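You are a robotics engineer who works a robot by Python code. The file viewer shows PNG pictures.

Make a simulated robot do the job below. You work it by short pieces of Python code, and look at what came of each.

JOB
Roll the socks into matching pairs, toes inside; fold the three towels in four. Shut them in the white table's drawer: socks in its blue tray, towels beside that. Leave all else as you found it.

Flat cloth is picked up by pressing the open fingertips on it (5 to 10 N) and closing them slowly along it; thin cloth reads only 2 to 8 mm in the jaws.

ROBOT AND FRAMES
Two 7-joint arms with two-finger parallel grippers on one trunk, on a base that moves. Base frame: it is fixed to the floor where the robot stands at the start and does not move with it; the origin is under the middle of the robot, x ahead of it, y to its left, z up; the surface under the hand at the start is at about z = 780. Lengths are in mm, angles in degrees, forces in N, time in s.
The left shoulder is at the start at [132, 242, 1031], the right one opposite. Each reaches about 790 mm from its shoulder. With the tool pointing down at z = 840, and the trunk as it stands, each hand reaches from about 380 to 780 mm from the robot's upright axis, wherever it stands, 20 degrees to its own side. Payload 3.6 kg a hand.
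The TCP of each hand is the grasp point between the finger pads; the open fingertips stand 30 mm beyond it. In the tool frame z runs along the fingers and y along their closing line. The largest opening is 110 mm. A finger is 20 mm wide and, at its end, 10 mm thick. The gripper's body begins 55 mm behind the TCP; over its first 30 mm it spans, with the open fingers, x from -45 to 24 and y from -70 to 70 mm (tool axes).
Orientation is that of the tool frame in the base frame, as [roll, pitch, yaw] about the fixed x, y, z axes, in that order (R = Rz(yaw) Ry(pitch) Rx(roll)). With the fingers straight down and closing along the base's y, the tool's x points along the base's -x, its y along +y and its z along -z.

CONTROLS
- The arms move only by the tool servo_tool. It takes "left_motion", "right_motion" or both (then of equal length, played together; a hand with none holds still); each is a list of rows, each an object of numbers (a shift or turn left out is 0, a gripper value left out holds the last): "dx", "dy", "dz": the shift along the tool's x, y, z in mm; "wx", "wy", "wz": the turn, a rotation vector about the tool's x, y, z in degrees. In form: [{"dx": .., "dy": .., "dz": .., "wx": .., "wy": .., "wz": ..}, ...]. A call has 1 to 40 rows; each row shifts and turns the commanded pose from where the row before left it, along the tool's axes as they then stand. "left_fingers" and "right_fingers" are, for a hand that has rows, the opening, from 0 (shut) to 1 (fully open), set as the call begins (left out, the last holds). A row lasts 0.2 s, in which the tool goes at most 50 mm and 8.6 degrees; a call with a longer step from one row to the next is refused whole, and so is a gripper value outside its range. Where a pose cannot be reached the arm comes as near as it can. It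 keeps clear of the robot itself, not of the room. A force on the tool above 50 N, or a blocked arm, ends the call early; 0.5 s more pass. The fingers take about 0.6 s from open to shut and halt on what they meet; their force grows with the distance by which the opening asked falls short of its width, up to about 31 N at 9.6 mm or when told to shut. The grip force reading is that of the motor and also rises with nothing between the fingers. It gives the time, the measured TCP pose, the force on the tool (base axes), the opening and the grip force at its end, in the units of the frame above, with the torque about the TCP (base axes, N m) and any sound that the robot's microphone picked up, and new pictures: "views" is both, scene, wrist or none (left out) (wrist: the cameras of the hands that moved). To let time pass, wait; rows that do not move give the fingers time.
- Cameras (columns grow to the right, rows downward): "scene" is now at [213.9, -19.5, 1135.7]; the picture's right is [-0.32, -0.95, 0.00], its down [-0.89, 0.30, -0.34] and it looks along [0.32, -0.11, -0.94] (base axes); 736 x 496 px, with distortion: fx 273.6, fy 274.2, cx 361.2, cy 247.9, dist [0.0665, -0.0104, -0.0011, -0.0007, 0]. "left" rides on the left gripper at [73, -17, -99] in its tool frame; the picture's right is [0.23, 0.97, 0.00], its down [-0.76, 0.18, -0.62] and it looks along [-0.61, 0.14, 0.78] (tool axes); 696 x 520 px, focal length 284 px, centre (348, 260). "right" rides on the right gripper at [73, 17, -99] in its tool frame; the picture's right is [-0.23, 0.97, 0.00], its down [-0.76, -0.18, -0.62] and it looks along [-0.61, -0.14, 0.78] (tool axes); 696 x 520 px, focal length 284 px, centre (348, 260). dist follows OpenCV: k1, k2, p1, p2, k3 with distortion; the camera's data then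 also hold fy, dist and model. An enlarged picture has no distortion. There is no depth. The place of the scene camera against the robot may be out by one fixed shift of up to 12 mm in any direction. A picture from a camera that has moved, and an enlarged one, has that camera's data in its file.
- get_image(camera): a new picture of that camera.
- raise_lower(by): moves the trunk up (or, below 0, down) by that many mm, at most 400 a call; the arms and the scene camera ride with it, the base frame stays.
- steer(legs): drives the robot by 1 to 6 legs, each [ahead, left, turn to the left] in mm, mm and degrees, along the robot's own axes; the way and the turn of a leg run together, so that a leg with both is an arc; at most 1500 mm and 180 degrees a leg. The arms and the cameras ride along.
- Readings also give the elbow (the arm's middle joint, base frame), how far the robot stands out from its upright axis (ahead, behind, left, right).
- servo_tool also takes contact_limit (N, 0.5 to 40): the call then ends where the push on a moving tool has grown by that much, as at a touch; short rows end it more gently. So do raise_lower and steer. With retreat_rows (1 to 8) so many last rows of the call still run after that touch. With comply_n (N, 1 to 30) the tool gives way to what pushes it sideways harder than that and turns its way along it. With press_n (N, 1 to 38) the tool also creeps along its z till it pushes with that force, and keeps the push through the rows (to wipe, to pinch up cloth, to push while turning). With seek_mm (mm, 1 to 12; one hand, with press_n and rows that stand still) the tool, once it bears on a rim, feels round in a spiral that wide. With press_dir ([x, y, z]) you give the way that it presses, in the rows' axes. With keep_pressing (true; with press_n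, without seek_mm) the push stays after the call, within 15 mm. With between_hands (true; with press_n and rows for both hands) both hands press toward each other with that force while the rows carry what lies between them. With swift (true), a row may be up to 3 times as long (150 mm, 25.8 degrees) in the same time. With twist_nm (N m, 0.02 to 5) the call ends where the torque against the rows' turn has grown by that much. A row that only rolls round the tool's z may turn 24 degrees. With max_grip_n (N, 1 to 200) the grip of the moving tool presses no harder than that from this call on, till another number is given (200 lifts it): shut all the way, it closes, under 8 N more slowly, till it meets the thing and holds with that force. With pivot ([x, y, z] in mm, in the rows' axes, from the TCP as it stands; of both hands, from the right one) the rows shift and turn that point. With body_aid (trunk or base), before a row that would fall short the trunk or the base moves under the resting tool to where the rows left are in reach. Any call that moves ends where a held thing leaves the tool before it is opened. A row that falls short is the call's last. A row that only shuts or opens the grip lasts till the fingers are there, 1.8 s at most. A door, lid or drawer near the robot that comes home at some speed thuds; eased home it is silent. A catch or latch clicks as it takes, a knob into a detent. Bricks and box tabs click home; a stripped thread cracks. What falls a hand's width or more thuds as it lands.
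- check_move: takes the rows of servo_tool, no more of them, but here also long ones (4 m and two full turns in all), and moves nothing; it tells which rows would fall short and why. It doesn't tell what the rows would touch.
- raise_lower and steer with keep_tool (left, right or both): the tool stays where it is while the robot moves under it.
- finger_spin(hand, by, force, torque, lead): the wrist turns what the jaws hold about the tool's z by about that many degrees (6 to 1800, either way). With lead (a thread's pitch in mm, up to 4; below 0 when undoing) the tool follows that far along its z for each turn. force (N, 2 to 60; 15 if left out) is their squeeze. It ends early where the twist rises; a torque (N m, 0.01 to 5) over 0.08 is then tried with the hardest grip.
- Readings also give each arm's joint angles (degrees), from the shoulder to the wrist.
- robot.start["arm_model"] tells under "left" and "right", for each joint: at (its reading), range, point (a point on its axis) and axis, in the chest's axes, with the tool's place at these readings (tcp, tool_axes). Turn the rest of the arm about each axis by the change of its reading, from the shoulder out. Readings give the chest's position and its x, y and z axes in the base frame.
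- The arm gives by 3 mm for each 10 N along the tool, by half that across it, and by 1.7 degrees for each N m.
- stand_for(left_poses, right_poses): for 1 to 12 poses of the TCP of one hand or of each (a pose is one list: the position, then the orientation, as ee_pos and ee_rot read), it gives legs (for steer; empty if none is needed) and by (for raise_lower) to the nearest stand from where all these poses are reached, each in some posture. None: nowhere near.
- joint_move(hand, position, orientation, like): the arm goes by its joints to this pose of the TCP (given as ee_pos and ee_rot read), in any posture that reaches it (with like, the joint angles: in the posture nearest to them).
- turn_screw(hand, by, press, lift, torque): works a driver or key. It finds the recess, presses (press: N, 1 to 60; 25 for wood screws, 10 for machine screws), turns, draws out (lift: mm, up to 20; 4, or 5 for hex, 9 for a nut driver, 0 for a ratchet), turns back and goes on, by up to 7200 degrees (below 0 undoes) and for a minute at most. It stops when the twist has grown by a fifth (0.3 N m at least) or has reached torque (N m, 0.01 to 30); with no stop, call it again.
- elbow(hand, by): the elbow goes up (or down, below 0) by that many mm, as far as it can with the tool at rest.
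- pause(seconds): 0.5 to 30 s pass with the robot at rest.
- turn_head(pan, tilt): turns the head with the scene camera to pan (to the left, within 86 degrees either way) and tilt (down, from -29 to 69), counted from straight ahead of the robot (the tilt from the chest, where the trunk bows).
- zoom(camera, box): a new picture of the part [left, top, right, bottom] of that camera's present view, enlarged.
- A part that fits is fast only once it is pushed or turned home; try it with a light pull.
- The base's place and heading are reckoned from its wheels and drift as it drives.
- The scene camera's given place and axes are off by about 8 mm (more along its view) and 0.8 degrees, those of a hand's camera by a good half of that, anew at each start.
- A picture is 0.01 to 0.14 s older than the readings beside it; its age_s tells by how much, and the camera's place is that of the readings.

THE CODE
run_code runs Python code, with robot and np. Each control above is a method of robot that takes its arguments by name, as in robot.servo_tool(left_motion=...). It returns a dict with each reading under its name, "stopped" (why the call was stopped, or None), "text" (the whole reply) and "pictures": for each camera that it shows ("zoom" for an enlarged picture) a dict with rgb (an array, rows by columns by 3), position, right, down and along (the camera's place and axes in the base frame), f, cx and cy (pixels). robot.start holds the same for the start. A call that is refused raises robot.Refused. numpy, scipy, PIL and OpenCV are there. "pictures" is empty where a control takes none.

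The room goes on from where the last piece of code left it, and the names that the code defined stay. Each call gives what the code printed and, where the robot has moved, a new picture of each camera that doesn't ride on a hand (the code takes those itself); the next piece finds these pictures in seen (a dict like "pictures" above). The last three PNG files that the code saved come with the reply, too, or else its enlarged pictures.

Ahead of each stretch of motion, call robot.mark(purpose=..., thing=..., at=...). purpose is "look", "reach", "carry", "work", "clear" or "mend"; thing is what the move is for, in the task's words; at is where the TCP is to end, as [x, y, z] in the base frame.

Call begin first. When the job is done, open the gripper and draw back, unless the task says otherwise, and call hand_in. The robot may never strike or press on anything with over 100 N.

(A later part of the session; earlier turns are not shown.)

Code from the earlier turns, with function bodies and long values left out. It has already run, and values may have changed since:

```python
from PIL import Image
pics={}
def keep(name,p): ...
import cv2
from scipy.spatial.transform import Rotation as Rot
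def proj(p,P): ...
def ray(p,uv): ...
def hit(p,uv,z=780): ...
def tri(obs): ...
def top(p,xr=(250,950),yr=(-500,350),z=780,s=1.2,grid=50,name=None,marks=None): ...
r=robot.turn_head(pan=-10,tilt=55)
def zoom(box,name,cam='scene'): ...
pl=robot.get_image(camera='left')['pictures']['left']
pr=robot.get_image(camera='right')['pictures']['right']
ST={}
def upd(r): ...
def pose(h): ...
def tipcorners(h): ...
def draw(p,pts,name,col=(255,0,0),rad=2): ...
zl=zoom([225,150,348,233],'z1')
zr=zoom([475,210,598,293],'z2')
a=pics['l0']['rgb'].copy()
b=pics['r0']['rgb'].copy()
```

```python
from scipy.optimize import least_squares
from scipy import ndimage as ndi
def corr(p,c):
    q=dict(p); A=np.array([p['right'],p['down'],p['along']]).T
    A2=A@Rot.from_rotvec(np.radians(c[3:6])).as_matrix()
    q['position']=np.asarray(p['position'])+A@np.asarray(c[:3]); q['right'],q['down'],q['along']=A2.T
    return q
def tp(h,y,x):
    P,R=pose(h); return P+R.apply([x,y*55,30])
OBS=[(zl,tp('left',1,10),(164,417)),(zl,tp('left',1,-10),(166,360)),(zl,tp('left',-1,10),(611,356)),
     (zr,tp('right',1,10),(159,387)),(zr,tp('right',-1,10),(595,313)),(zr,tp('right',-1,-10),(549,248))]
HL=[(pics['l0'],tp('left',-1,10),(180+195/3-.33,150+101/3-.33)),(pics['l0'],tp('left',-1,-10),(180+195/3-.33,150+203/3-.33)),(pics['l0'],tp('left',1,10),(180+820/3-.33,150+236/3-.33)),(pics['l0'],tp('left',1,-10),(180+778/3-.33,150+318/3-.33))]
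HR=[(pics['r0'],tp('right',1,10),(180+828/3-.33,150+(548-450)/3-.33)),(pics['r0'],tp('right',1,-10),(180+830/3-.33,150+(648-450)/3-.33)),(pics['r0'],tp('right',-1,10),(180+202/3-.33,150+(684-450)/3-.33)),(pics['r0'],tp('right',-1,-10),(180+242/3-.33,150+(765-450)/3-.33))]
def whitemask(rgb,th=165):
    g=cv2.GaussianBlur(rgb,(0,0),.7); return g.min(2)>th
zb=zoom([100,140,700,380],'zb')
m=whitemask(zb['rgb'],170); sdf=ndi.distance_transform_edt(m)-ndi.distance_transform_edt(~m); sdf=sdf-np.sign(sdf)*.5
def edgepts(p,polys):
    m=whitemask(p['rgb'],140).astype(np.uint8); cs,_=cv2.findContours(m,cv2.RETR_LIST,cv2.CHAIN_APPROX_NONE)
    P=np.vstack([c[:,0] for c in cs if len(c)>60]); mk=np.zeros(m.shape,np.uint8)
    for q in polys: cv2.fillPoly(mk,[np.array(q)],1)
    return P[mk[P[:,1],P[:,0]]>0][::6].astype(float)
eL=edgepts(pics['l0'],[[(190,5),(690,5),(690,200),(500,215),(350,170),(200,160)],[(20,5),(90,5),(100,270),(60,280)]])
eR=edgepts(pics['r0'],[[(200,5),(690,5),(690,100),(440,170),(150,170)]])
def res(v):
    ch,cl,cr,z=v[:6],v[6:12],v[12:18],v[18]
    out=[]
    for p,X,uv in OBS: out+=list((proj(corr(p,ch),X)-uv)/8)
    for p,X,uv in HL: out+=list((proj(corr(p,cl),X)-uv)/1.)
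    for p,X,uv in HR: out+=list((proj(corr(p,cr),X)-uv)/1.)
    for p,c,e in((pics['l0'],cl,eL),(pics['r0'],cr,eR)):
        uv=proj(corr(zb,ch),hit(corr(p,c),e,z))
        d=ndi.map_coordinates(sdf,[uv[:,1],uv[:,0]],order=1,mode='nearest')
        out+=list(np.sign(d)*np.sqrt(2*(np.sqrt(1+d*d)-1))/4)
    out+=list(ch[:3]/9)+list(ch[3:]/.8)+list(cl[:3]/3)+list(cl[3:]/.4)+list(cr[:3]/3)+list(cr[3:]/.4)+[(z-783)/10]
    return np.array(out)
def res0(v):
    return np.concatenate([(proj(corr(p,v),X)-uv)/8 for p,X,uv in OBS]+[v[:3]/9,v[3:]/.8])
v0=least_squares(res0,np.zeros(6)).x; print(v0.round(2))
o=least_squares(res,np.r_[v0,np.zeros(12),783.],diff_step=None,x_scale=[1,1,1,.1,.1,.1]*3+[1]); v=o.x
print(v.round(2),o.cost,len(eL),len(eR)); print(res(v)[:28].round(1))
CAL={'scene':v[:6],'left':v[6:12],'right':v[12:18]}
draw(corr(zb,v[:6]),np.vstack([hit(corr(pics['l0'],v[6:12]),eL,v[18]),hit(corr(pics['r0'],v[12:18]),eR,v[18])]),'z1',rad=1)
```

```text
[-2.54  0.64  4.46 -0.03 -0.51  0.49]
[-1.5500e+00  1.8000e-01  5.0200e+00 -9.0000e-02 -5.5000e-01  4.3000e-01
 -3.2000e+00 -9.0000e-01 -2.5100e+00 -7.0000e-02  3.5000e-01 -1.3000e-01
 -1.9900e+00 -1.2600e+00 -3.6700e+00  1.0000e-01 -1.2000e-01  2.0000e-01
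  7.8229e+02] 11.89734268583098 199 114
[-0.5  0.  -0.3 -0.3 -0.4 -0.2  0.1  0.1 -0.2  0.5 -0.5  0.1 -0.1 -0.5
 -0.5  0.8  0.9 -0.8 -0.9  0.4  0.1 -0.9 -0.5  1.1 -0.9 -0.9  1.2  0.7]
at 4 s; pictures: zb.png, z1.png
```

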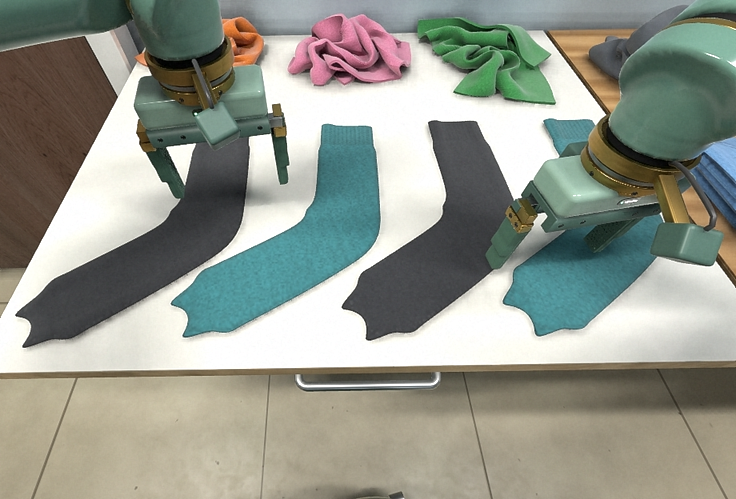

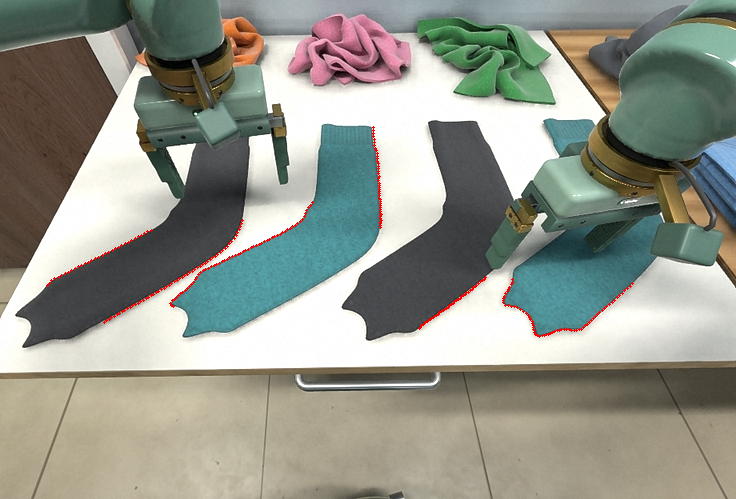

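```python
from scipy.spatial.transform import Slerp
def snap(cam='scene',name=None):
    p=corr(robot.get_image(camera=cam)['pictures'][cam],CAL[cam])
    if name: keep(name,p)
    return p
def zoom(box,name=None,cam='scene'):
    p=corr(robot.zoom(camera=cam,box=[int(b) for b in box])['pictures']['zoom'],CAL[cam])
    if name: keep(name,p)
    return p
def zoomat(P,half=80,name=None,cam='scene'):
    p=snap(cam); u=proj(p,P); d=np.dot(np.asarray(P)-p['position'],p['along']); w=half*p['f']/d
    H,W=p['rgb'].shape[:2]; h=w*H/W
    x0=np.clip(u[0]-w,0,max(0,W-2*w)); y0=np.clip(u[1]-h,0,max(0,H-2*h))
    return zoom([x0,y0,min(W,x0+2*w),min(H,y0+2*h)],name,cam)
def unit(v): v=np.asarray(v,float); return v/np.linalg.norm(v)
def dirv(a): return np.array([np.cos(np.radians(a)),np.sin(np.radians(a)),0.])
Z=np.array([0,0,1.])
def ori(yaw,tx=0,ty=0):
    # yaw: turn of the start orientation (camera toward -x) about vertical; tx, ty: tilts about the tool's x, y
    return Rot.from_euler('z',yaw,degrees=True)*Rot.from_euler('xyz',[180,0,180],degrees=True)*Rot.from_euler('x',tx,degrees=True)*Rot.from_euler('y',ty,degrees=True)
def lean(R,az,ang):
    # lean the tool so that the fingers point toward azimuth az by ang degrees
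    return Rot.from_rotvec(np.radians(ang)*np.cross(dirv(az),Z))*R
def torows(P0,R0,poses):
    rows=[]; P,R=np.array(P0,float),R0
    for Q,S in poses:
        d=R.inv().apply(np.asarray(Q)-P); w=np.degrees((R.inv()*S).as_rotvec())
        rows.append(dict(dx=float(d[0]),dy=float(d[1]),dz=float(d[2]),wx=float(w[0]),wy=float(w[1]),wz=float(w[2]))); P,R=np.asarray(Q,float),S
    return rows
def plan(ways,v=40,w=7.5,smooth=2,ease=True):
    # ways: {hand:[(P,R),...]} of equal length (without the start); returns poses per row
    hs=list(ways); W={h:[pose(h)]+[(np.asarray(p,float),r) for p,r in ways[h]] for h in hs}
    n=len(W[hs[0]]); vv=np.broadcast_to(v,(n-1,))
    dur=[max(max(np.linalg.norm(W[h][i+1][0]-W[h][i][0])/vv[i],np.degrees((W[h][i][1].inv()*W[h][i+1][1]).magnitude())/w) for h in hs)+1e-6 for i in range(n-1)]
    T=np.r_[0,np.cumsum(dur)]; tot=T[-1]
    if ease and tot>2:
        N=int(np.ceil(tot+1)); st=np.ones(N); st[0]=st[-1]=.5; ts=np.cumsum(st)/st.sum()*tot
    else:
        N=max(1,int(np.ceil(tot))); ts=np.arange(1,N+1)/N*tot
    ts=np.minimum(ts,tot); out={}
    for h in hs:
        PP=np.array([p for p,_ in W[h]]); sl=Slerp(T,Rot.concatenate([r for _,r in W[h]]))
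        f=lambda t:np.array([np.interp(t,T,PP[:,k]) for k in range(3)])
        L=[]
        for t in ts:
            a=min(smooth/2,t,tot-t); L.append((np.mean([f(t+a*s) for s in np.linspace(-1,1,9)],0),sl(t)))
        out[h]=L
    return out
def show(r=None):
    for h in('left','right'):
        print(h[0].upper(),ST[h+'_ee_pos'],ST[h+'_ee_rot'],'F',ST[h+'_ft_force'],'open',ST[h+'_opening'],'g',ST[h+'_gripper_force'],'q',np.round(ST[h+'_joint angles']).astype(int).tolist())
def run(pl,fl=None,fr=None,quiet=False,**kw):
    hs=list(pl); N=len(pl[hs[0]]); rows={h:torows(*pose(h),pl[h]) for h in hs}
    for i in range(0,N,40):
        a={h+'_motion':rows[h][i:i+40] for h in hs}
        if fl is not None and 'left' in hs: a['left_fingers']=float(np.clip(fl/110,0,1))
        if fr is not None and 'right' in hs: a['right_fingers']=float(np.clip(fr/110,0,1))
        r=upd(robot.servo_tool(**a,**kw))
        if r['stopped']: print('STOPPED:',r['stopped']); break
    ex=[l for l in r['text'].split('\n') if not l.startswith(('t:','left_','right_','trunk travel','robot x','stands out','chest','head pan'))]
    if ex: print(ex)
    if not quiet:
        for h in hs:
            P,R=pose(h); print(' ',h[0].upper(),P,'err',np.round(P-pl[h][-1][0],1),round(np.degrees((R.inv()*pl[h][-1][1]).magnitude()),1),'F',ST[h+'_ft_force'],'open',ST[h+'_opening'],'g',ST[h+'_gripper_force'],'q',np.round(ST[h+'_joint angles']).astype(int).tolist())
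    return r
def go(L=None,R=None,fl=None,fr=None,v=40,w=7.5,smooth=2,ease=True,**kw):
    ways={}
    if L: ways['left']=L
    if R: ways['right']=R
    return run(plan(ways,v,w,smooth,ease),fl,fr,**kw)
def chk(L=None,R=None,pr=True):
    a={}
    if L: a['left_motion']=torows(*pose('left'),L)
    if R: a['right_motion']=torows(*pose('right'),R)
    r=robot.check_move(**a)
    if pr: print(r['text'])
    return r
AM=robot.start['arm_model']
def fk(h,q,full=False):
    m=AM[h]; R=np.eye(3); t=np.zeros(3); pts=[]
    for i in range(7):
        p=np.array(m['point'][i]); pts.append(R@p+t)
        Ri=Rot.from_rotvec(unit(m['axis'][i])*np.radians(q[i]-m['at'][i])).as_matrix()
        t=t+R@(p-Ri@p); R=R@Ri
    C=np.array(ST['chest axes']).T; c=np.array(ST['chest position'])
    P=c+C@(R@np.array(m['tcp'])+t); RR=C@R@np.array(m['tool_axes']).T
    if full: return P,RR,[c+C@p for p in pts]
    return P,RR
print(fk('left',ST['left_joint angles'],True))
S=snap('scene'); top(S,xr=(230,800),yr=(-600,380),s=1.2,z=782,name='t2')
r=chk(R=[(np.array([690,80,810.]),ori(0))]); print(r.keys())
r=chk(L=[(np.array([445,245,810.]),ori(0))])
```

```text
(array([542.11429973,  46.44322438, 874.63104348]), array([[-9.99986196e-01, -8.35060758e-04,  2.52758191e-03],
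       [-7.83347773e-04,  1.00000492e+00, -1.98019272e-03],
       [-2.53236926e-03, -2.00169735e-03, -9.99987715e-01]]), [array([ 131.46556,  173.59999, 1030.79891]), array([ 131.46556113,  241.59999   , 1030.80570963]), array([ 219.50267489,  272.11906835, 1040.31138392]), array([ 434.26200363,  315.62290651, 1062.62630121]), array([ 487.6307596 ,  235.11514016, 1065.32109641]), array([ 541.60367389,   46.8115389 , 1064.62294569]), array([ 541.71491402,   46.67865864, 1009.5985535 ])])
right hand would fall short: row 1 (row 1: joint 7 at its end (1 is at the shoulder); short by 48.0 mm and 0.0 degrees; the last pose is in reach with the trunk moved by -150.0 mm; with body_aid the robot looks for a place from which the rows are in reach)
dict_keys(['stopped', 'text', 'right hand would fall short', 'pictures'])
every row is in reach
at 4 s; pictures: scene, t2.png
```

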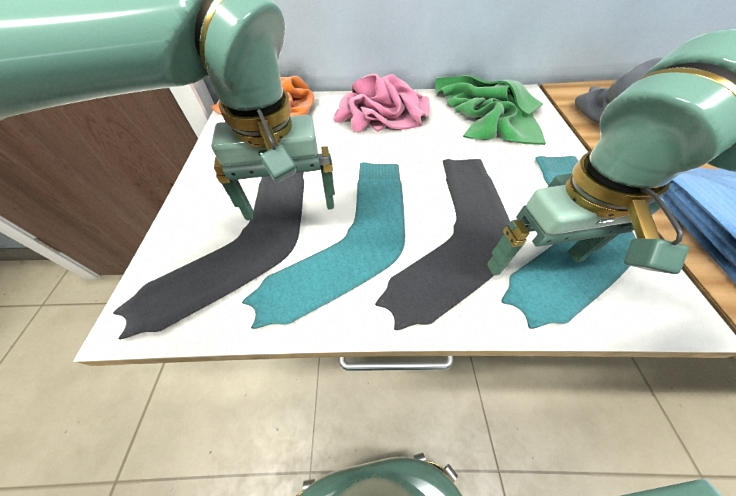

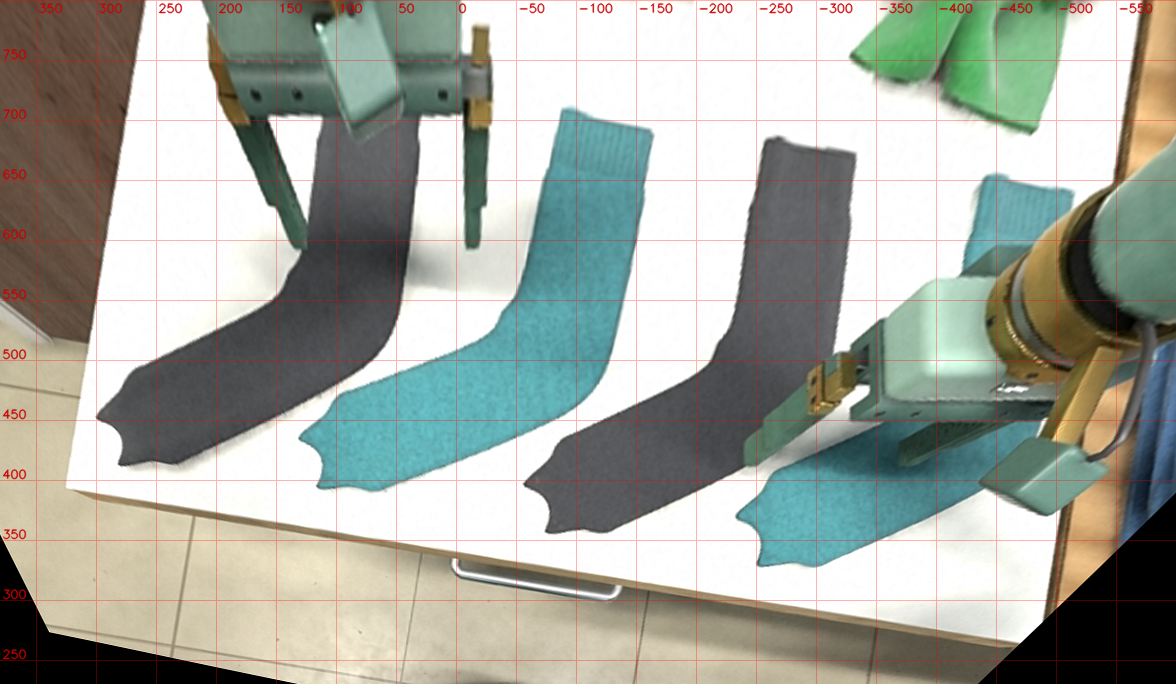

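```python
def T(x,y,z=810): return np.array([x,y,z],float)
print('T2->T1'); chk(L=[(T(420,-250,860),ori(-65)),(T(365,-285),ori(-65)),(T(365,-285,940),ori(-65)),(T(425,85,940),ori(-65)),(T(425,85),ori(-65))],
 R=[(T(610,-470,860),ori(82)),(T(610,-475),ori(82)),(T(610,-475,940),ori(82)),(T(660,-120,940),ori(82)),(T(660,-120),ori(82))])
print('G2->G1'); chk(L=[(T(420,-100,860),ori(-65)),(T(390,-105),ori(-65)),(T(390,-105,940),ori(-65)),(T(445,250,940),ori(-65)),(T(445,250),ori(-65))],
 R=[(T(640,-292,860),ori(82)),(T(640,-292),ori(82)),(T(640,-292,940),ori(82)),(T(690,72,940),ori(82)),(T(690,72),ori(82))])
def tipP(tip,R): return np.asarray(tip,float)-R.apply([0,0,30])
for h in('left','right'):
  for (x,y,az) in [(440,260,-64),(510,130,-60),(560,85,-10),(420,100,-66),(490,-50,-60),(540,-95,-12),(385,-90,-62),(460,-230,-55),(520,-270,-6)]:
    out=[]
    for yaw in (az+90,az-90):
        R0=ori(yaw); ps=[(T(x,y,860),R0)]+[(tipP(T(x,y,795),lean(R0,az,a)),lean(R0,az,a)) for a in(0,25,50,25,0,-25,-50)]
        if abs(yaw)>120: ps=[(pose(h)[0],ori(yaw/2))]+ps
        r=chk(**{h[0].upper():ps},pr=False); out.append(r['text'][:150].replace(h+' hand would fall short','').replace('(1 is at the shoulder)',''))
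    print(h,x,y,az,out)
```

```text
T2->T1
left hand would fall short: row 1, 2, 3, 4, 5 (row 1: joint 2, 7 at its end (1 is at the shoulder); short by 65.0 mm and 14.0 degrees; another posture of the arm reaches the last pose; with body_aid the robot looks for a place from which the rows are in reach)
right hand would fall short: row 1, 2, 3, 4, 5 (row 1: joint 3, 7 at its end (1 is at the shoulder); short by 212.0 mm and 64.0 degrees; another posture of the arm reaches the last pose; with body_aid the robot looks for a place from which the rows are in reach)
G2->G1
left hand would fall short: row 3, 4, 5 (row 3: joint 7 at its end (1 is at the shoulder); short by 20.0 mm and 0.0 degrees; another posture of the arm reaches the last pose; with body_aid the robot looks for a place from which the rows are in reach)
right hand would fall short: row 1, 2, 3, 4, 5 (row 1: joint 3, 7 at its end (1 is at the shoulder); short by 163.0 mm and 57.0 degrees; no clear posture reaches the last pose from here; it does with the base 71.0 mm ahead and 71.0 to the left; with body_aid the robot looks for a place from which the rows are in reach)
left 440 260 -64 ['every row is in reach', ': row 1, 2, 3, 4, 5, 6, 7, 8, 9 (row 1: joint 7 at its end ; short by 0.0 mm and 40.0 degrees; another']
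left 510 130 -60 ['every row is in reach', ': row 1, 2, 3, 4, 5, 6, 7, 8, 9 (row 1: joint 7 at its end ; short by 1.0 mm and 38.0 degrees; another']
left 560 85 -10 [': row 4, 8 (row 4: joint 5 at its end ; short by 3.0 mm and 5.0 degrees; the last pose is in reach wit', ': row 1, 2, 3, 4, 6, 7, 8 (row 1: joint 7 at its end ; short by 27.0 mm and 63.0 degrees; the last pos']
left 420 100 -66 [': row 4, 5 (row 4: joint 4 at its end ; short by 5.0 mm and 7.0 degrees; another posture of the arm re', ': row 1, 2, 3, 4, 5, 6, 7, 8, 9 (row 1: joint 7 at its end ; short by 0.0 mm and 41.0 degrees; another']
left 490 -50 -60 [': row 8 (row 8: joint 2 at its end ; short by 8.0 mm and 16.0 degrees; no clear posture reaches the la', ': row 1, 2, 3, 4, 5, 7, 8, 9 (row 1: joint 7 at its end ; short by 1.0 mm and 38.0 degrees; no clear p']
left 540 -95 -12 [': row 7, 8 (row 7: joint 2 at its end ; short by 3.0 mm and 5.0 degrees; no clear posture reaches the ', ': row 1, 2, 3, 4, 5, 6, 7, 8 (row 1: joint 7 at its end ; short by 89.0 mm and 64.0 degrees; no clear ']
left 385 -90 -62 [': row 4, 8 (row 4: joint 5 at its end ; short by 4.0 mm and 8.0 degrees; no clear posture reaches the ', ': row 1, 2, 3, 4, 5, 6, 7, 8, 9 (row 1: joint 7 at its end ; short by 0.0 mm and 39.0 degrees; no clea']
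left 460 -230 -55 [': row 1, 2, 3, 6, 7, 8 (row 1: joint 2 at its end ; short by 48.0 mm and 6.0 degrees; no clear posture', ': row 1, 2, 3, 4, 5, 6, 7, 8, 9 (row 1: joint 7 at its end ; short by 2.0 mm and 35.0 degrees; no clea']
left 520 -270 -6 [': row 1, 2, 3, 4, 5, 6, 7, 8 (row 1: joint 2 at its end ; short by 97.0 mm and 25.0 degrees; no clear ', ': row 1, 2, 3, 4, 5, 6, 7, 8 (row 1: joint 7 at its end ; short by 189.0 mm and 57.0 degrees; no clear']
right 440 260 -64 [': row 1, 2, 3, 4, 5, 6, 7, 8 (row 1: the arm would meet the other arm; short by 257.0 mm and 12.0 degrees; the last pose is', ': row 2, 3, 4, 5, 6, 7, 8, 9 (row 2: the arm would meet the other arm; short by 258.0 mm and 36.0 degrees; the last pose is']
right 510 130 -60 [': row 1, 2, 3, 4, 5, 6, 7, 8 (row 1: the arm would meet the other arm; short by 147.0 mm and 10.0 degrees; the last pose is', ': row 2, 3, 4, 5, 6, 7, 8, 9 (row 2: the arm would meet the other arm; short by 147.0 mm and 26.0 degrees; the last pose is']
right 560 85 -10 [': row 1, 2, 3, 4, 5, 6, 7, 8 (row 1: joint 7 at its end ; short by 162.0 mm and 32.0 degrees; no clea', ': row 1, 2, 3, 4, 5, 6, 7, 8 (row 1: the arm would meet the other arm; short by 124.0 mm and 31.0 degrees; no clear posture']
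right 420 100 -66 [': row 4, 5, 6, 7, 8 (row 4: joint 2 at its end ; short by 11.0 mm and 22.0 degrees; another posture o', ': row 5, 6, 7, 8, 9 (row 5: joint 2 at its end ; short by 11.0 mm and 22.0 degrees; another posture o']
right 490 -50 -60 [': row 3, 4, 5, 6, 8 (row 3: the arm would meet the other arm; short by 9.0 mm and 16.0 degrees; another posture of the arm ', ': row 4, 5, 6, 7 (row 4: the arm would meet the other arm; short by 9.0 mm and 16.0 degrees; another posture of the arm rea']
right 540 -95 -12 [': row 1, 2, 3, 6, 7, 8 (row 1: joint 7 at its end ; short by 113.0 mm and 37.0 degrees; another postu', 'every row is in reach']
right 385 -90 -62 [': row 8 (row 8: joint 7 at its end ; short by 2.0 mm and 3.0 degrees; another posture of the arm reac', 'every row is in reach']
right 460 -230 -55 [': row 7, 8 (row 7: joint 7 at its end ; short by 11.0 mm and 22.0 degrees; another posture of the arm', 'every row is in reach']
right 520 -270 -6 [': row 1, 2, 3, 4, 5, 6, 7, 8 (row 1: joint 3, 7 at its end ; short by 75.0 mm and 55.0 degrees; anoth', ': row 4 (row 4: joint 5 at its end ; short by 7.0 mm and 12.0 degrees; another posture of the arm rea']
at 4 s; pictures: scene
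```

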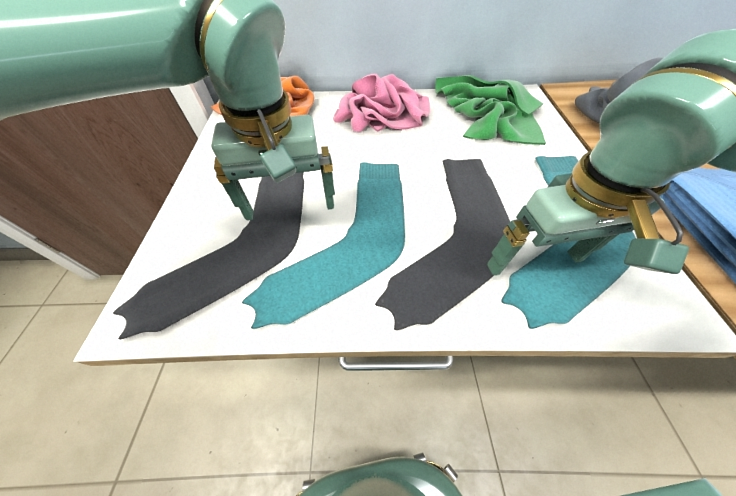

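```python
def P6(P,R): return [float(x) for x in P]+[float(x) for x in R.as_euler('xyz',degrees=True)]
for ln in(0,10,20,30):
    RL=lean(ori(115),-65,ln); RR=lean(ori(-98),82,ln)
    Lp=[tipP(T(*a,780),RL) for a in[(365,-285),(425,85),(390,-105),(445,250)]]
    Rp=[tipP(T(*a,780),RR) for a in[(610,-475),(660,-120),(640,-292),(690,72)]]
    r=robot.stand_for(left_poses=[P6(p,RL) for p in Lp],right_poses=[P6(p,RR) for p in Rp]); print(ln,r['text'])
    U=130*Z
    chk(L=[(T(480,0,900),ori(60)),(Lp[0]+U/2,RL),(Lp[0],RL),(Lp[0]+U,RL),(Lp[1]+U,RL),(Lp[1],RL),(Lp[2],RL),(Lp[2]+U,RL),(Lp[3]+U,RL),(Lp[3],RL)],
        R=[(T(520,-420,900),ori(-50)),(Rp[0]+U/2,RR),(Rp[0],RR),(Rp[0]+U,RR),(Rp[1]+U,RR),(Rp[1],RR),(Rp[2],RR),(Rp[2]+U,RR),(Rp[3]+U,RR),(Rp[3],RR)])
```

```text
0 legs: None
by: None
left hand would fall short: row 2, 3, 4, 5 (row 2: joint 2 at its end (1 is at the shoulder); short by 94.0 mm and 17.0 degrees; another posture of the arm reaches the last pose; with body_aid the robot looks for a place from which the rows are in reach)
right hand would fall short: row 9, 10 (row 9: the arm is stretched; short by 80.0 mm and 0.0 degrees; no clear posture reaches the last pose from here; it does with the base 71.0 mm ahead and 71.0 to the left; with body_aid the robot looks for a place from which the rows are in reach)
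10 legs: None
by: None
left hand would fall short: row 2, 3, 4, 5 (row 2: joint 2 at its end (1 is at the shoulder); short by 63.0 mm and 11.0 degrees; another posture of the arm reaches the last pose; with body_aid the robot looks for a place from which the rows are in reach)
right hand would fall short: row 9, 10 (row 9: the arm is stretched; short by 42.0 mm and 0.0 degrees; the last pose is in reach with the trunk moved by -50.0 mm; with body_aid the robot looks for a place from which the rows are in reach)
20 legs: [[0.0, -150.0, 0.0], [0.0, 0.0, 15.0]]
by: -100.0
left hand would fall short: row 2, 3, 4 (row 2: joint 2 at its end (1 is at the shoulder); short by 30.0 mm and 6.0 degrees; another posture of the arm reaches the last pose; with body_aid the robot looks for a place from which the rows are in reach)
30 legs: [[0.0, -150.0, 0.0], [0.0, 0.0, 15.0]]
by: -100.0
every row is in reach
at 4 s; pictures: scene
```

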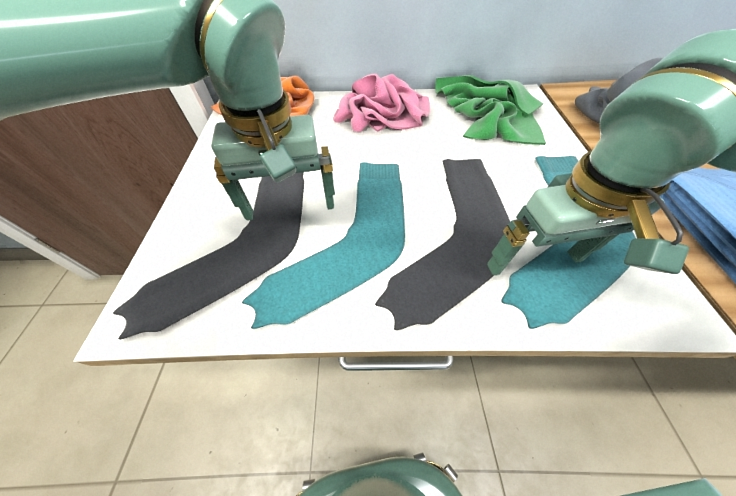

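```python
def lowz(R,op):
    # how far the lowest fingertip corner lies under the tips' middle
    return -min(R.apply([x,y,0])[2] for x in(10,-10) for y in(op/2+10,-op/2-10))
def at(x,y,z,R,op=0):
    # TCP for the tips' middle over x,y with the lowest corner at height z
    return tipP(T(x,y,z+lowz(R,op)),R)
RL=lean(ori(116.5),-63.5,30); RR=ori(-99)
pL=at(370,-286,790,RL,46); pR=at(613,-473.5,790,RR,42)
Lw=[(T(450,-120,885),lean(ori(70),-63.5,15)),(pL+35*Z,RL),(pL,RL)]
Rw=[(T(530,-410,870),ori(-60)),(pR+35*Z,RR),(pR,RR)]
chk(L=Lw,R=Rw)
robot.mark(purpose='reach',thing='right teal sock',at=pR.tolist())
r=go(L=Lw,R=Rw,fl=46,fr=42,v=[40,40,20],w=8)
snap('left','l');snap('right','r')
```

```text
every row is in reach
["left joints allow a turn about the tool's z of: [200.0, -140.0]", "right joints allow a turn about the tool's z of: [290.0, -60.0]"]
  L [ 363.1 -272.7  821.4] err [-0.2 -0.1  0.4] 0.2 F [-0.9, 0.9, -3.5] open 46.4 g 0.0 q [95, -24, -90, 88, -151, 89, 24]
  R [ 612.2 -474.   820.8] err [-0.8 -0.5  0.8] 0.2 F [0.2, 0.9, 0.9] open 42.4 g 0.0 q [90, 56, -62, 67, -145, 120, -114]
at 9 s; pictures: scene, l.png, r.png
```

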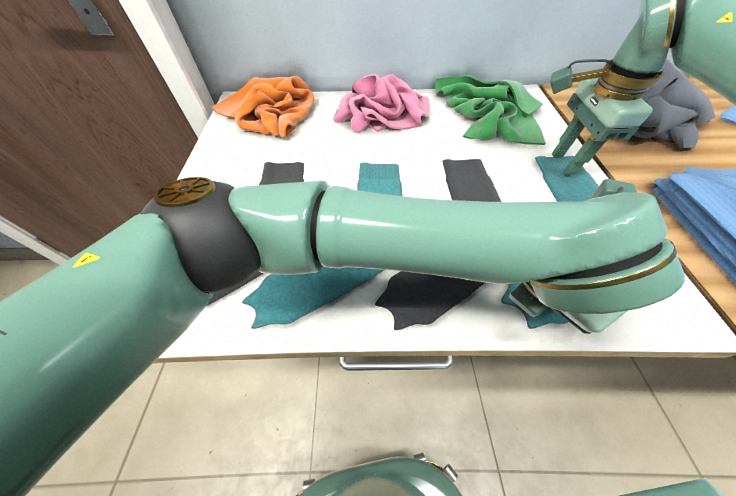

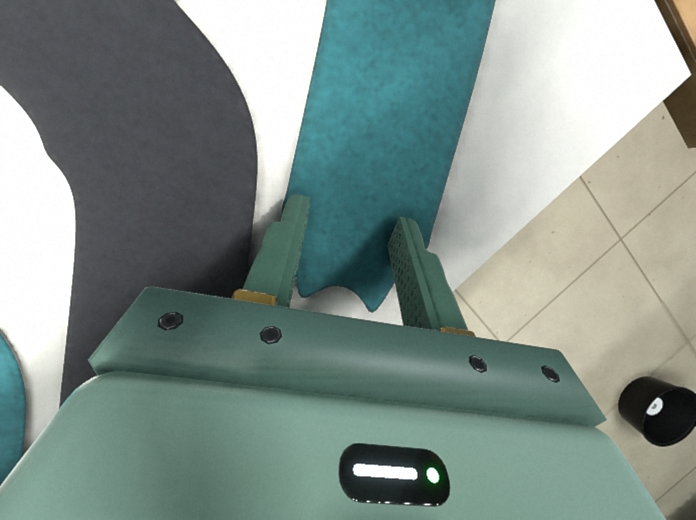

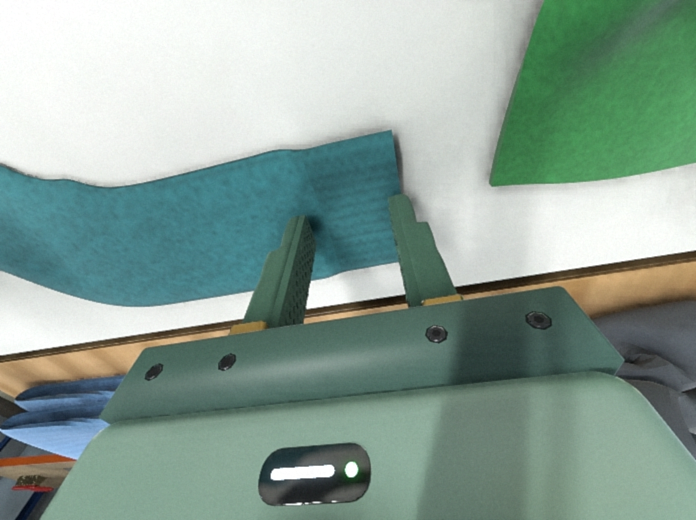

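```python
pics['orangeA']=zoom([205,60,325,141],'z3')
pics['pinkA']=zoom([322,58,442,139]); pics['greenA']=zoom([428,64,552,148])
top(pics['l'],xr=(290,470),yr=(-400,-180),z=782,s=4,grid=20,name='t0',marks=tipcorners('left'))
top(pics['r'],xr=(500,700),yr=(-560,-380),z=782,s=4,grid=20,name='t1',marks=tipcorners('right'))
```

```text
at 9 s; pictures: z3.png, t0.png, t1.png
```

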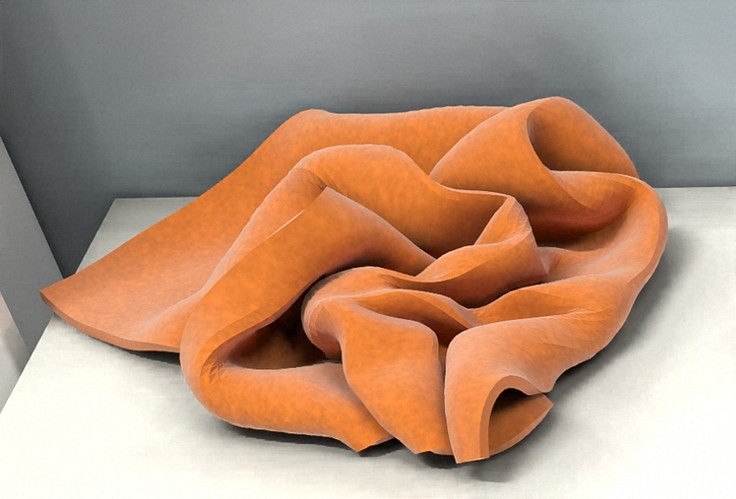

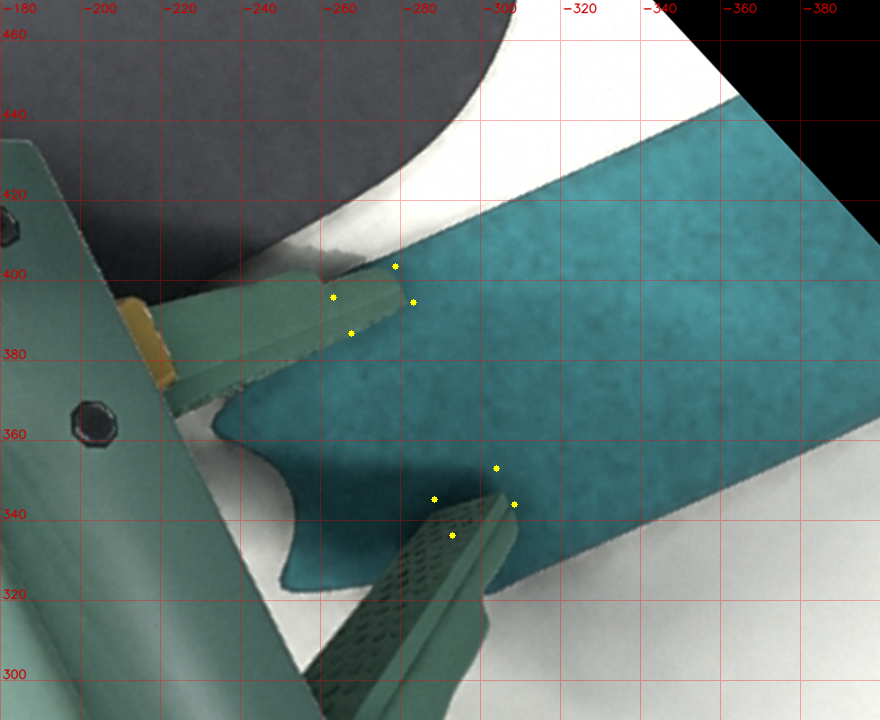

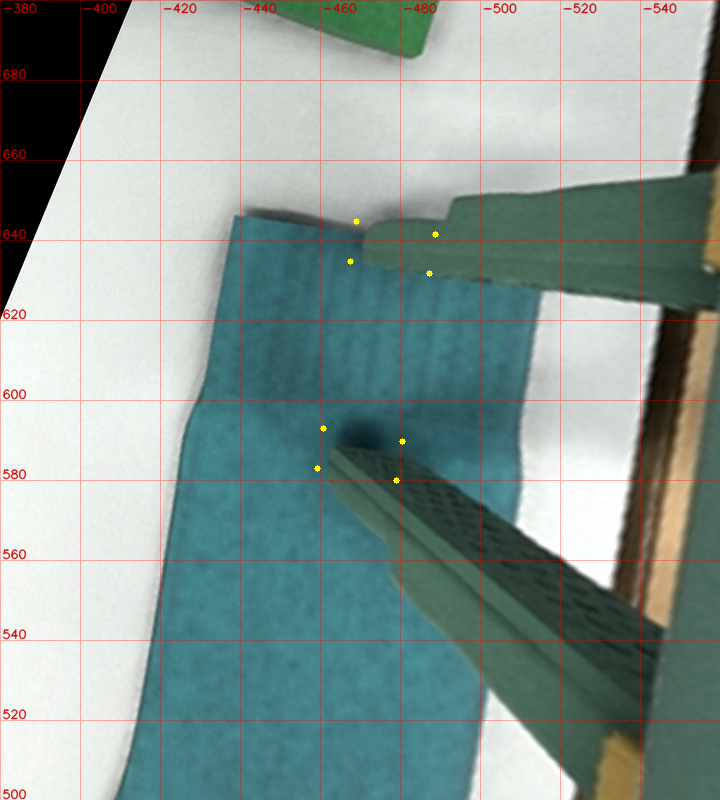

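```python
def still(hs,n): return {h:[pose(h)]*n for h in hs}
def tipz(h): 
    P,R=pose(h); return (P+R.apply([0,0,30]))[2]-lowz(R,ST[h+'_opening'])
robot.mark(purpose='reach',thing='right teal sock',at=(pR+[-5,0,-10]).tolist())
go(L=[(pL+[-5,-1,-3],RL)],R=[(pR+[-5,0,-3],RR)])
r=run(still(['left','right'],3),press_n=6)
print(tipz('left'),tipz('right'),ST['t'])
snap('left','l');snap('right','r')
```

```text
['left hand out of reach, approached as far as the arm can: row 1 (row 1: joint 2 at its end (1 is at the shoulder); short by 6.0 mm and 0.0 degrees)', "left joints allow a turn about the tool's z of: [200.0, -150.0]", "right joints allow a turn about the tool's z of: [290.0, -60.0]"]
  L [ 362.6 -272.   821.2] err [4.3 1.6 3.2] 0.2 F [-0.9, 0.7, -3.5] open 46.4 g 0.1 q [96, -24, -91, 89, -150, 88, 25]
  R [ 608.2 -473.8  816.7] err [ 0.2 -0.3 -0.3] 0.4 F [0.2, 0.8, 1.0] open 42.4 g 0.0 q [89, 56, -62, 68, -145, 120, -113]
['left hand out of reach, approached as far as the arm can: row 2 (row 2: joint 2 at its end (1 is at the shoulder); short by 0.0 mm and 0.0 degrees)', "left joints allow a turn about the tool's z of: [200.0, -140.0]", "right joints allow a turn about the tool's z of: [290.0, -60.0]"]
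  L [ 363.8 -273.   817. ] err [ 1.2 -1.  -4.2] 0.1 F [-1.0, 0.7, -3.3] open 46.4 g 0.1 q [96, -24, -91, 88, -150, 88, 25]
  R [ 608.7 -473.7  814.3] err [ 0.5  0.1 -2.4] 0.0 F [0.2, 0.9, 1.2] open 42.4 g 0.0 q [89, 56, -62, 68, -144, 119, -113]
785.9470538551819 784.2309184758585 10.6
at 11 s; pictures: scene, l.png, r.png
```

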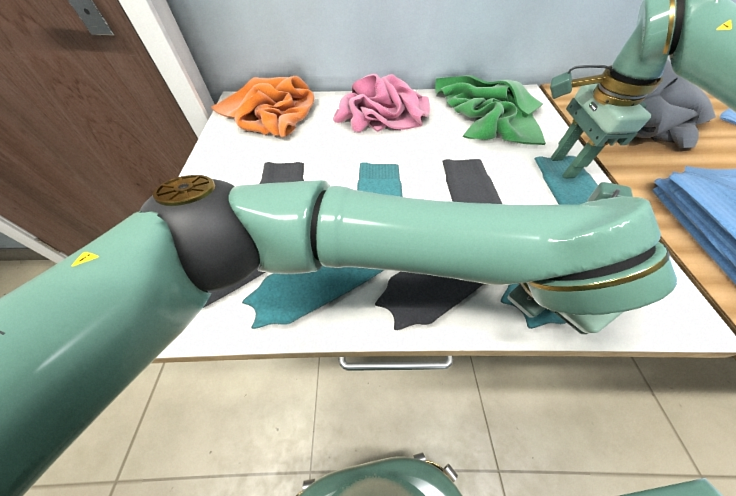

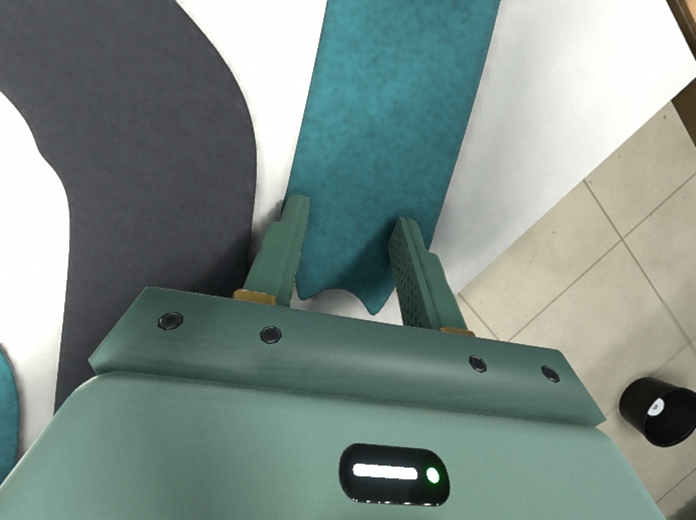

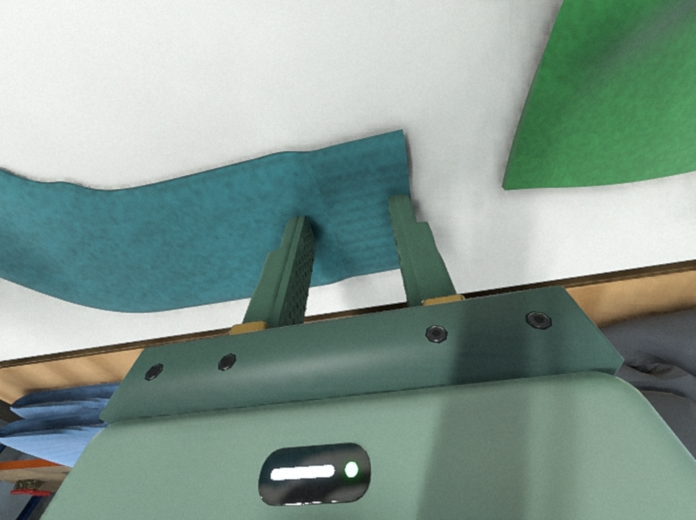

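```python
RL=lean(ori(116.5),-63.5,37); pL=at(366,-287,785,RL,46)
robot.mark(purpose='reach',thing='right teal sock',at=pL.tolist())
go(L=[(pL,RL)])
r=run(still(['left','right'],6),press_n=6)
print(tipz('left'),tipz('right'),ST['t'])
snap('left','l');snap('right','r')
```

```text
["left joints allow a turn about the tool's z of: [220.0, -140.0]"]
  L [ 357.2 -272.   815.9] err [-0.7 -1.2  0.9] 0.5 F [-0.7, 0.6, -2.5] open 46.4 g 0.1 q [97, -21, -95, 95, -155, 81, 36]
["left joints allow a turn about the tool's z of: [220.0, -140.0]", "right joints allow a turn about the tool's z of: [290.0, -60.0]"]
  L [ 358.6 -274.1  814.7] err [ 1.4 -2.1 -1.2] 0.2 F [-1.2, 2.2, 5.4] open 46.4 g 0.0 q [96, -21, -95, 94, -155, 81, 35]
  R [ 608.2 -472.8  812.5] err [-0.5  0.8 -2. ] 0.2 F [0.7, -0.1, 6.1] open 42.2 g 0.0 q [88, 56, -62, 68, -144, 119, -113]
784.738185716088 782.3396765911139 12.8
at 13 s; pictures: scene, l.png, r.png
```

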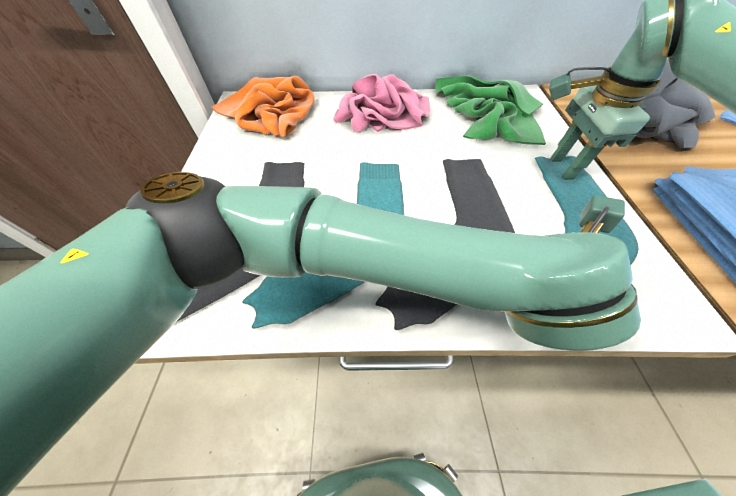

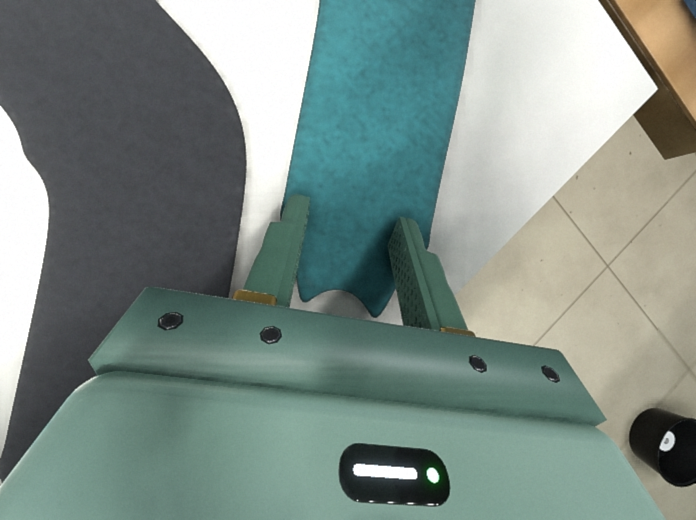

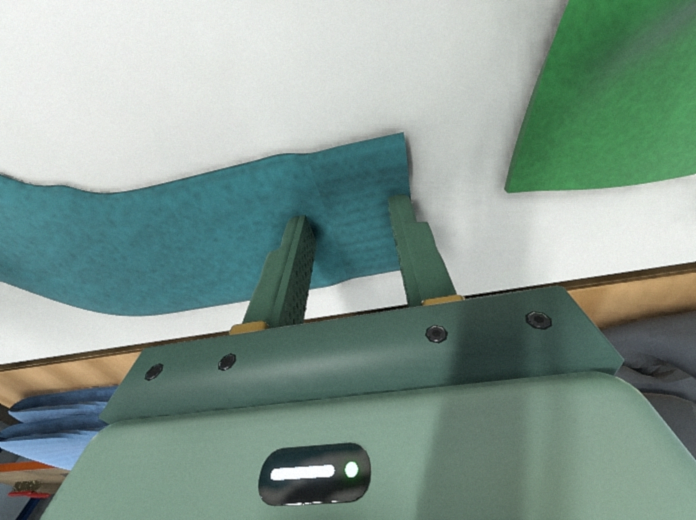

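```python
robot.mark(purpose='reach',thing='right teal sock',at=pose('right')[0].tolist())
r=run(still(['left','right'],7),fl=0,fr=0,press_n=6,max_grip_n=7)
print(tipz('left'),tipz('right'),ST['t'])
snap('left','l');snap('right','r')
```

```text
["left joints allow a turn about the tool's z of: [220.0, -140.0]", "right joints allow a turn about the tool's z of: [290.0, -60.0]"]
  L [ 358.7 -275.5  814.7] err [ 0.1 -1.4  0. ] 0.1 F [-1.1, 1.3, 6.5] open 3.7 g 7.2 q [96, -21, -95, 94, -155, 80, 35]
  R [ 608.4 -472.7  812.6] err [0.2 0.1 0.1] 0.4 F [0.0, 0.9, 5.9] open 5.0 g 8.4 q [89, 56, -62, 68, -144, 119, -113]
784.8154398775433 782.5652762561141 17.2
at 17 s; pictures: scene, l.png, r.png
```

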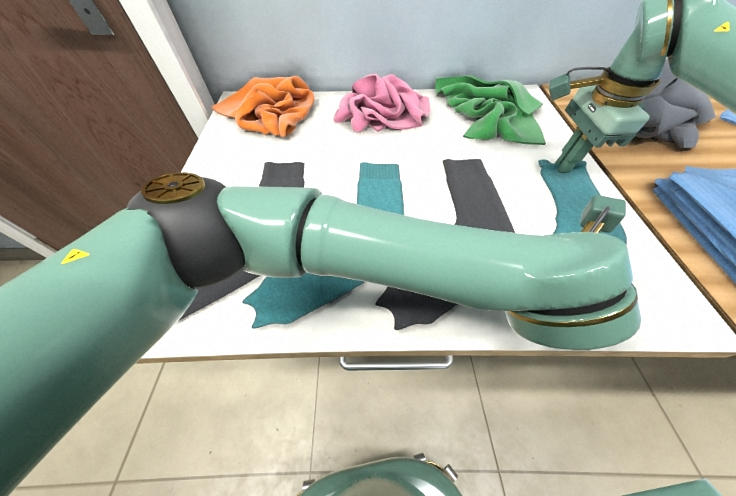

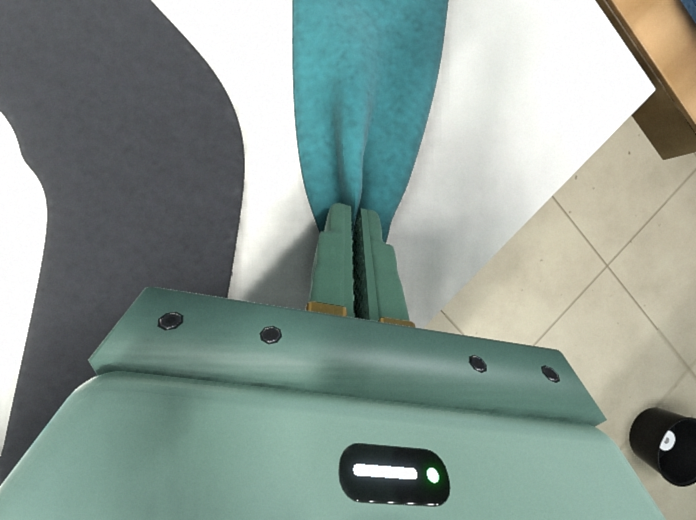

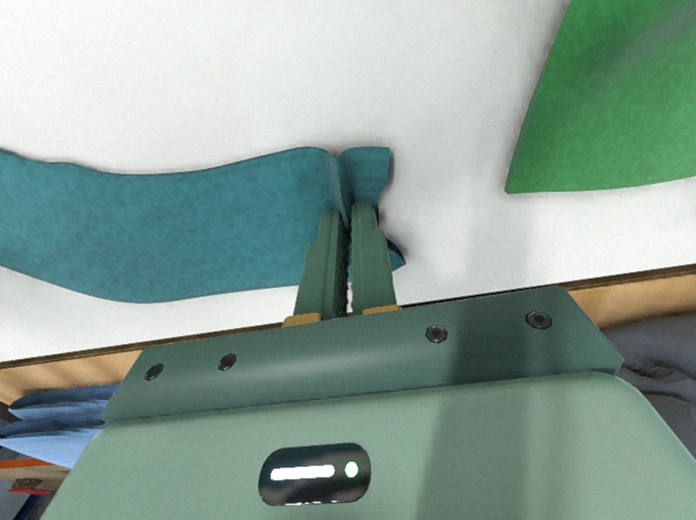

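```python
show()
def rigid(P,R,a,b,ang):
    Q=Rot.from_euler('z',ang,degrees=True); return Q.apply(P-np.r_[a,0])+np.r_[b,0],Q*R
gL,gR=pose('left'),pose('right')
tL=rigid(*gL,(349,-243),(414,124),-2.9); tR=rigid(*gR,(349,-243),(414,124),-2.9)
tR=(tR[0]-12*dirv(-11),tR[1]); print(tL[0],tR[0])
out=dirv(-131); U=135*Z
Lw=[(gL[0]+U+[10,20,0],gL[1]),(tL[0]+U+95*out,tL[1])]
Rw=[(gR[0]+U+[0,20,0],gR[1]),(tR[0]+U+95*out,tR[1])]
c=chk(L=Lw+[(tL[0]+90*Z+50*out,tL[1]),tL],R=Rw+[(tR[0]+90*Z+50*out,tR[1]),tR])
if 'every row' in c['text']:
    robot.mark(purpose='carry',thing='right teal sock',at=Rw[-1][0].tolist())
    go(L=Lw,R=Rw,v=[22,28],max_grip_n=20)
    snap('left','l');snap('right','r')
```

```text
L [358.7, -275.5, 814.7] [179.8, -37.7, -63.3] F [-1.1, 1.3, 6.5] open 3.7 g 7.2 q [96, -21, -95, 94, -155, 80, 35]
R [608.4, -472.7, 812.6] [-180.0, -0.2, 81.2] F [0.0, 0.9, 5.9] open 5.0 g 8.4 q [89, 56, -62, 68, -144, 119, -113]
[422.04330721  91.05086937 814.7       ] [ 649.66707672 -116.23993706  812.6       ]
left hand would fall short: row 2, 3, 4 (row 2: joint 4 at its end (1 is at the shoulder); short by 24.0 mm and 0.0 degrees; another posture of the arm reaches the last pose; with body_aid the robot looks for a place from which the rows are in reach)
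at 17 s; pictures: scene
```

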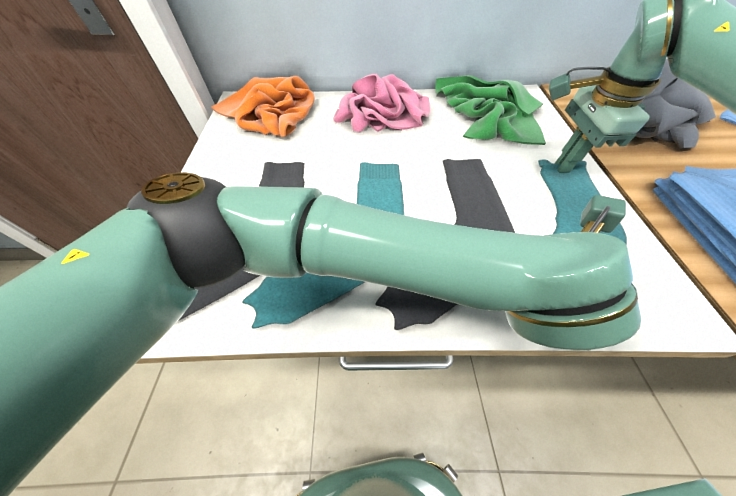

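```python
tipL=tL[0]+tL[1].apply([0,0,30])
for ln in(22,15,8):
    R2=lean(tL[1],-66.4,ln-37.7); t2=(at(tipL[0],tipL[1]+3,785,R2),R2)
    Lw=[(gL[0]+U+[10,20,0],gL[1]),(t2[0]+U+90*out,t2[1])]
    Rw=[(gR[0]+U+[0,20,0],gR[1]),(tR[0]+U+90*out,tR[1])]
    c=chk(L=Lw+[(t2[0]+90*Z+50*out,t2[1]),t2],R=Rw+[(tR[0]+90*Z+50*out,tR[1]),tR])
    if 'every row' in c['text']: break
if 'every row' in c['text']:
    print(ln); tL=t2
    robot.mark(purpose='carry',thing='right teal sock',at=Rw[-1][0].tolist())
    go(L=Lw,R=Rw,v=[22,28],max_grip_n=20)
    snap('left','l');snap('right','r')
```

```text
every row is in reach
22
["left joints allow a turn about the tool's z of: [190.0, -190.0]", "right joints allow a turn about the tool's z of: [260.0, -110.0]"]
  L [367.2  19.2 951. ] err [ 1.4 -0.4 -0.6] 0.6 F [-0.9, 1.0, -3.7] open 3.2 g 17.6 q [116, 27, -74, 136, -117, 100, 15]
  R [ 591.7 -184.5  944.4] err [ 1.1 -0.3 -3.2] 0.3 F [0.0, 0.9, 1.0] open 4.2 g 16.4 q [112, 34, -77, 87, -136, 133, -73]
at 22 s; pictures: scene, l.png, r.png
```

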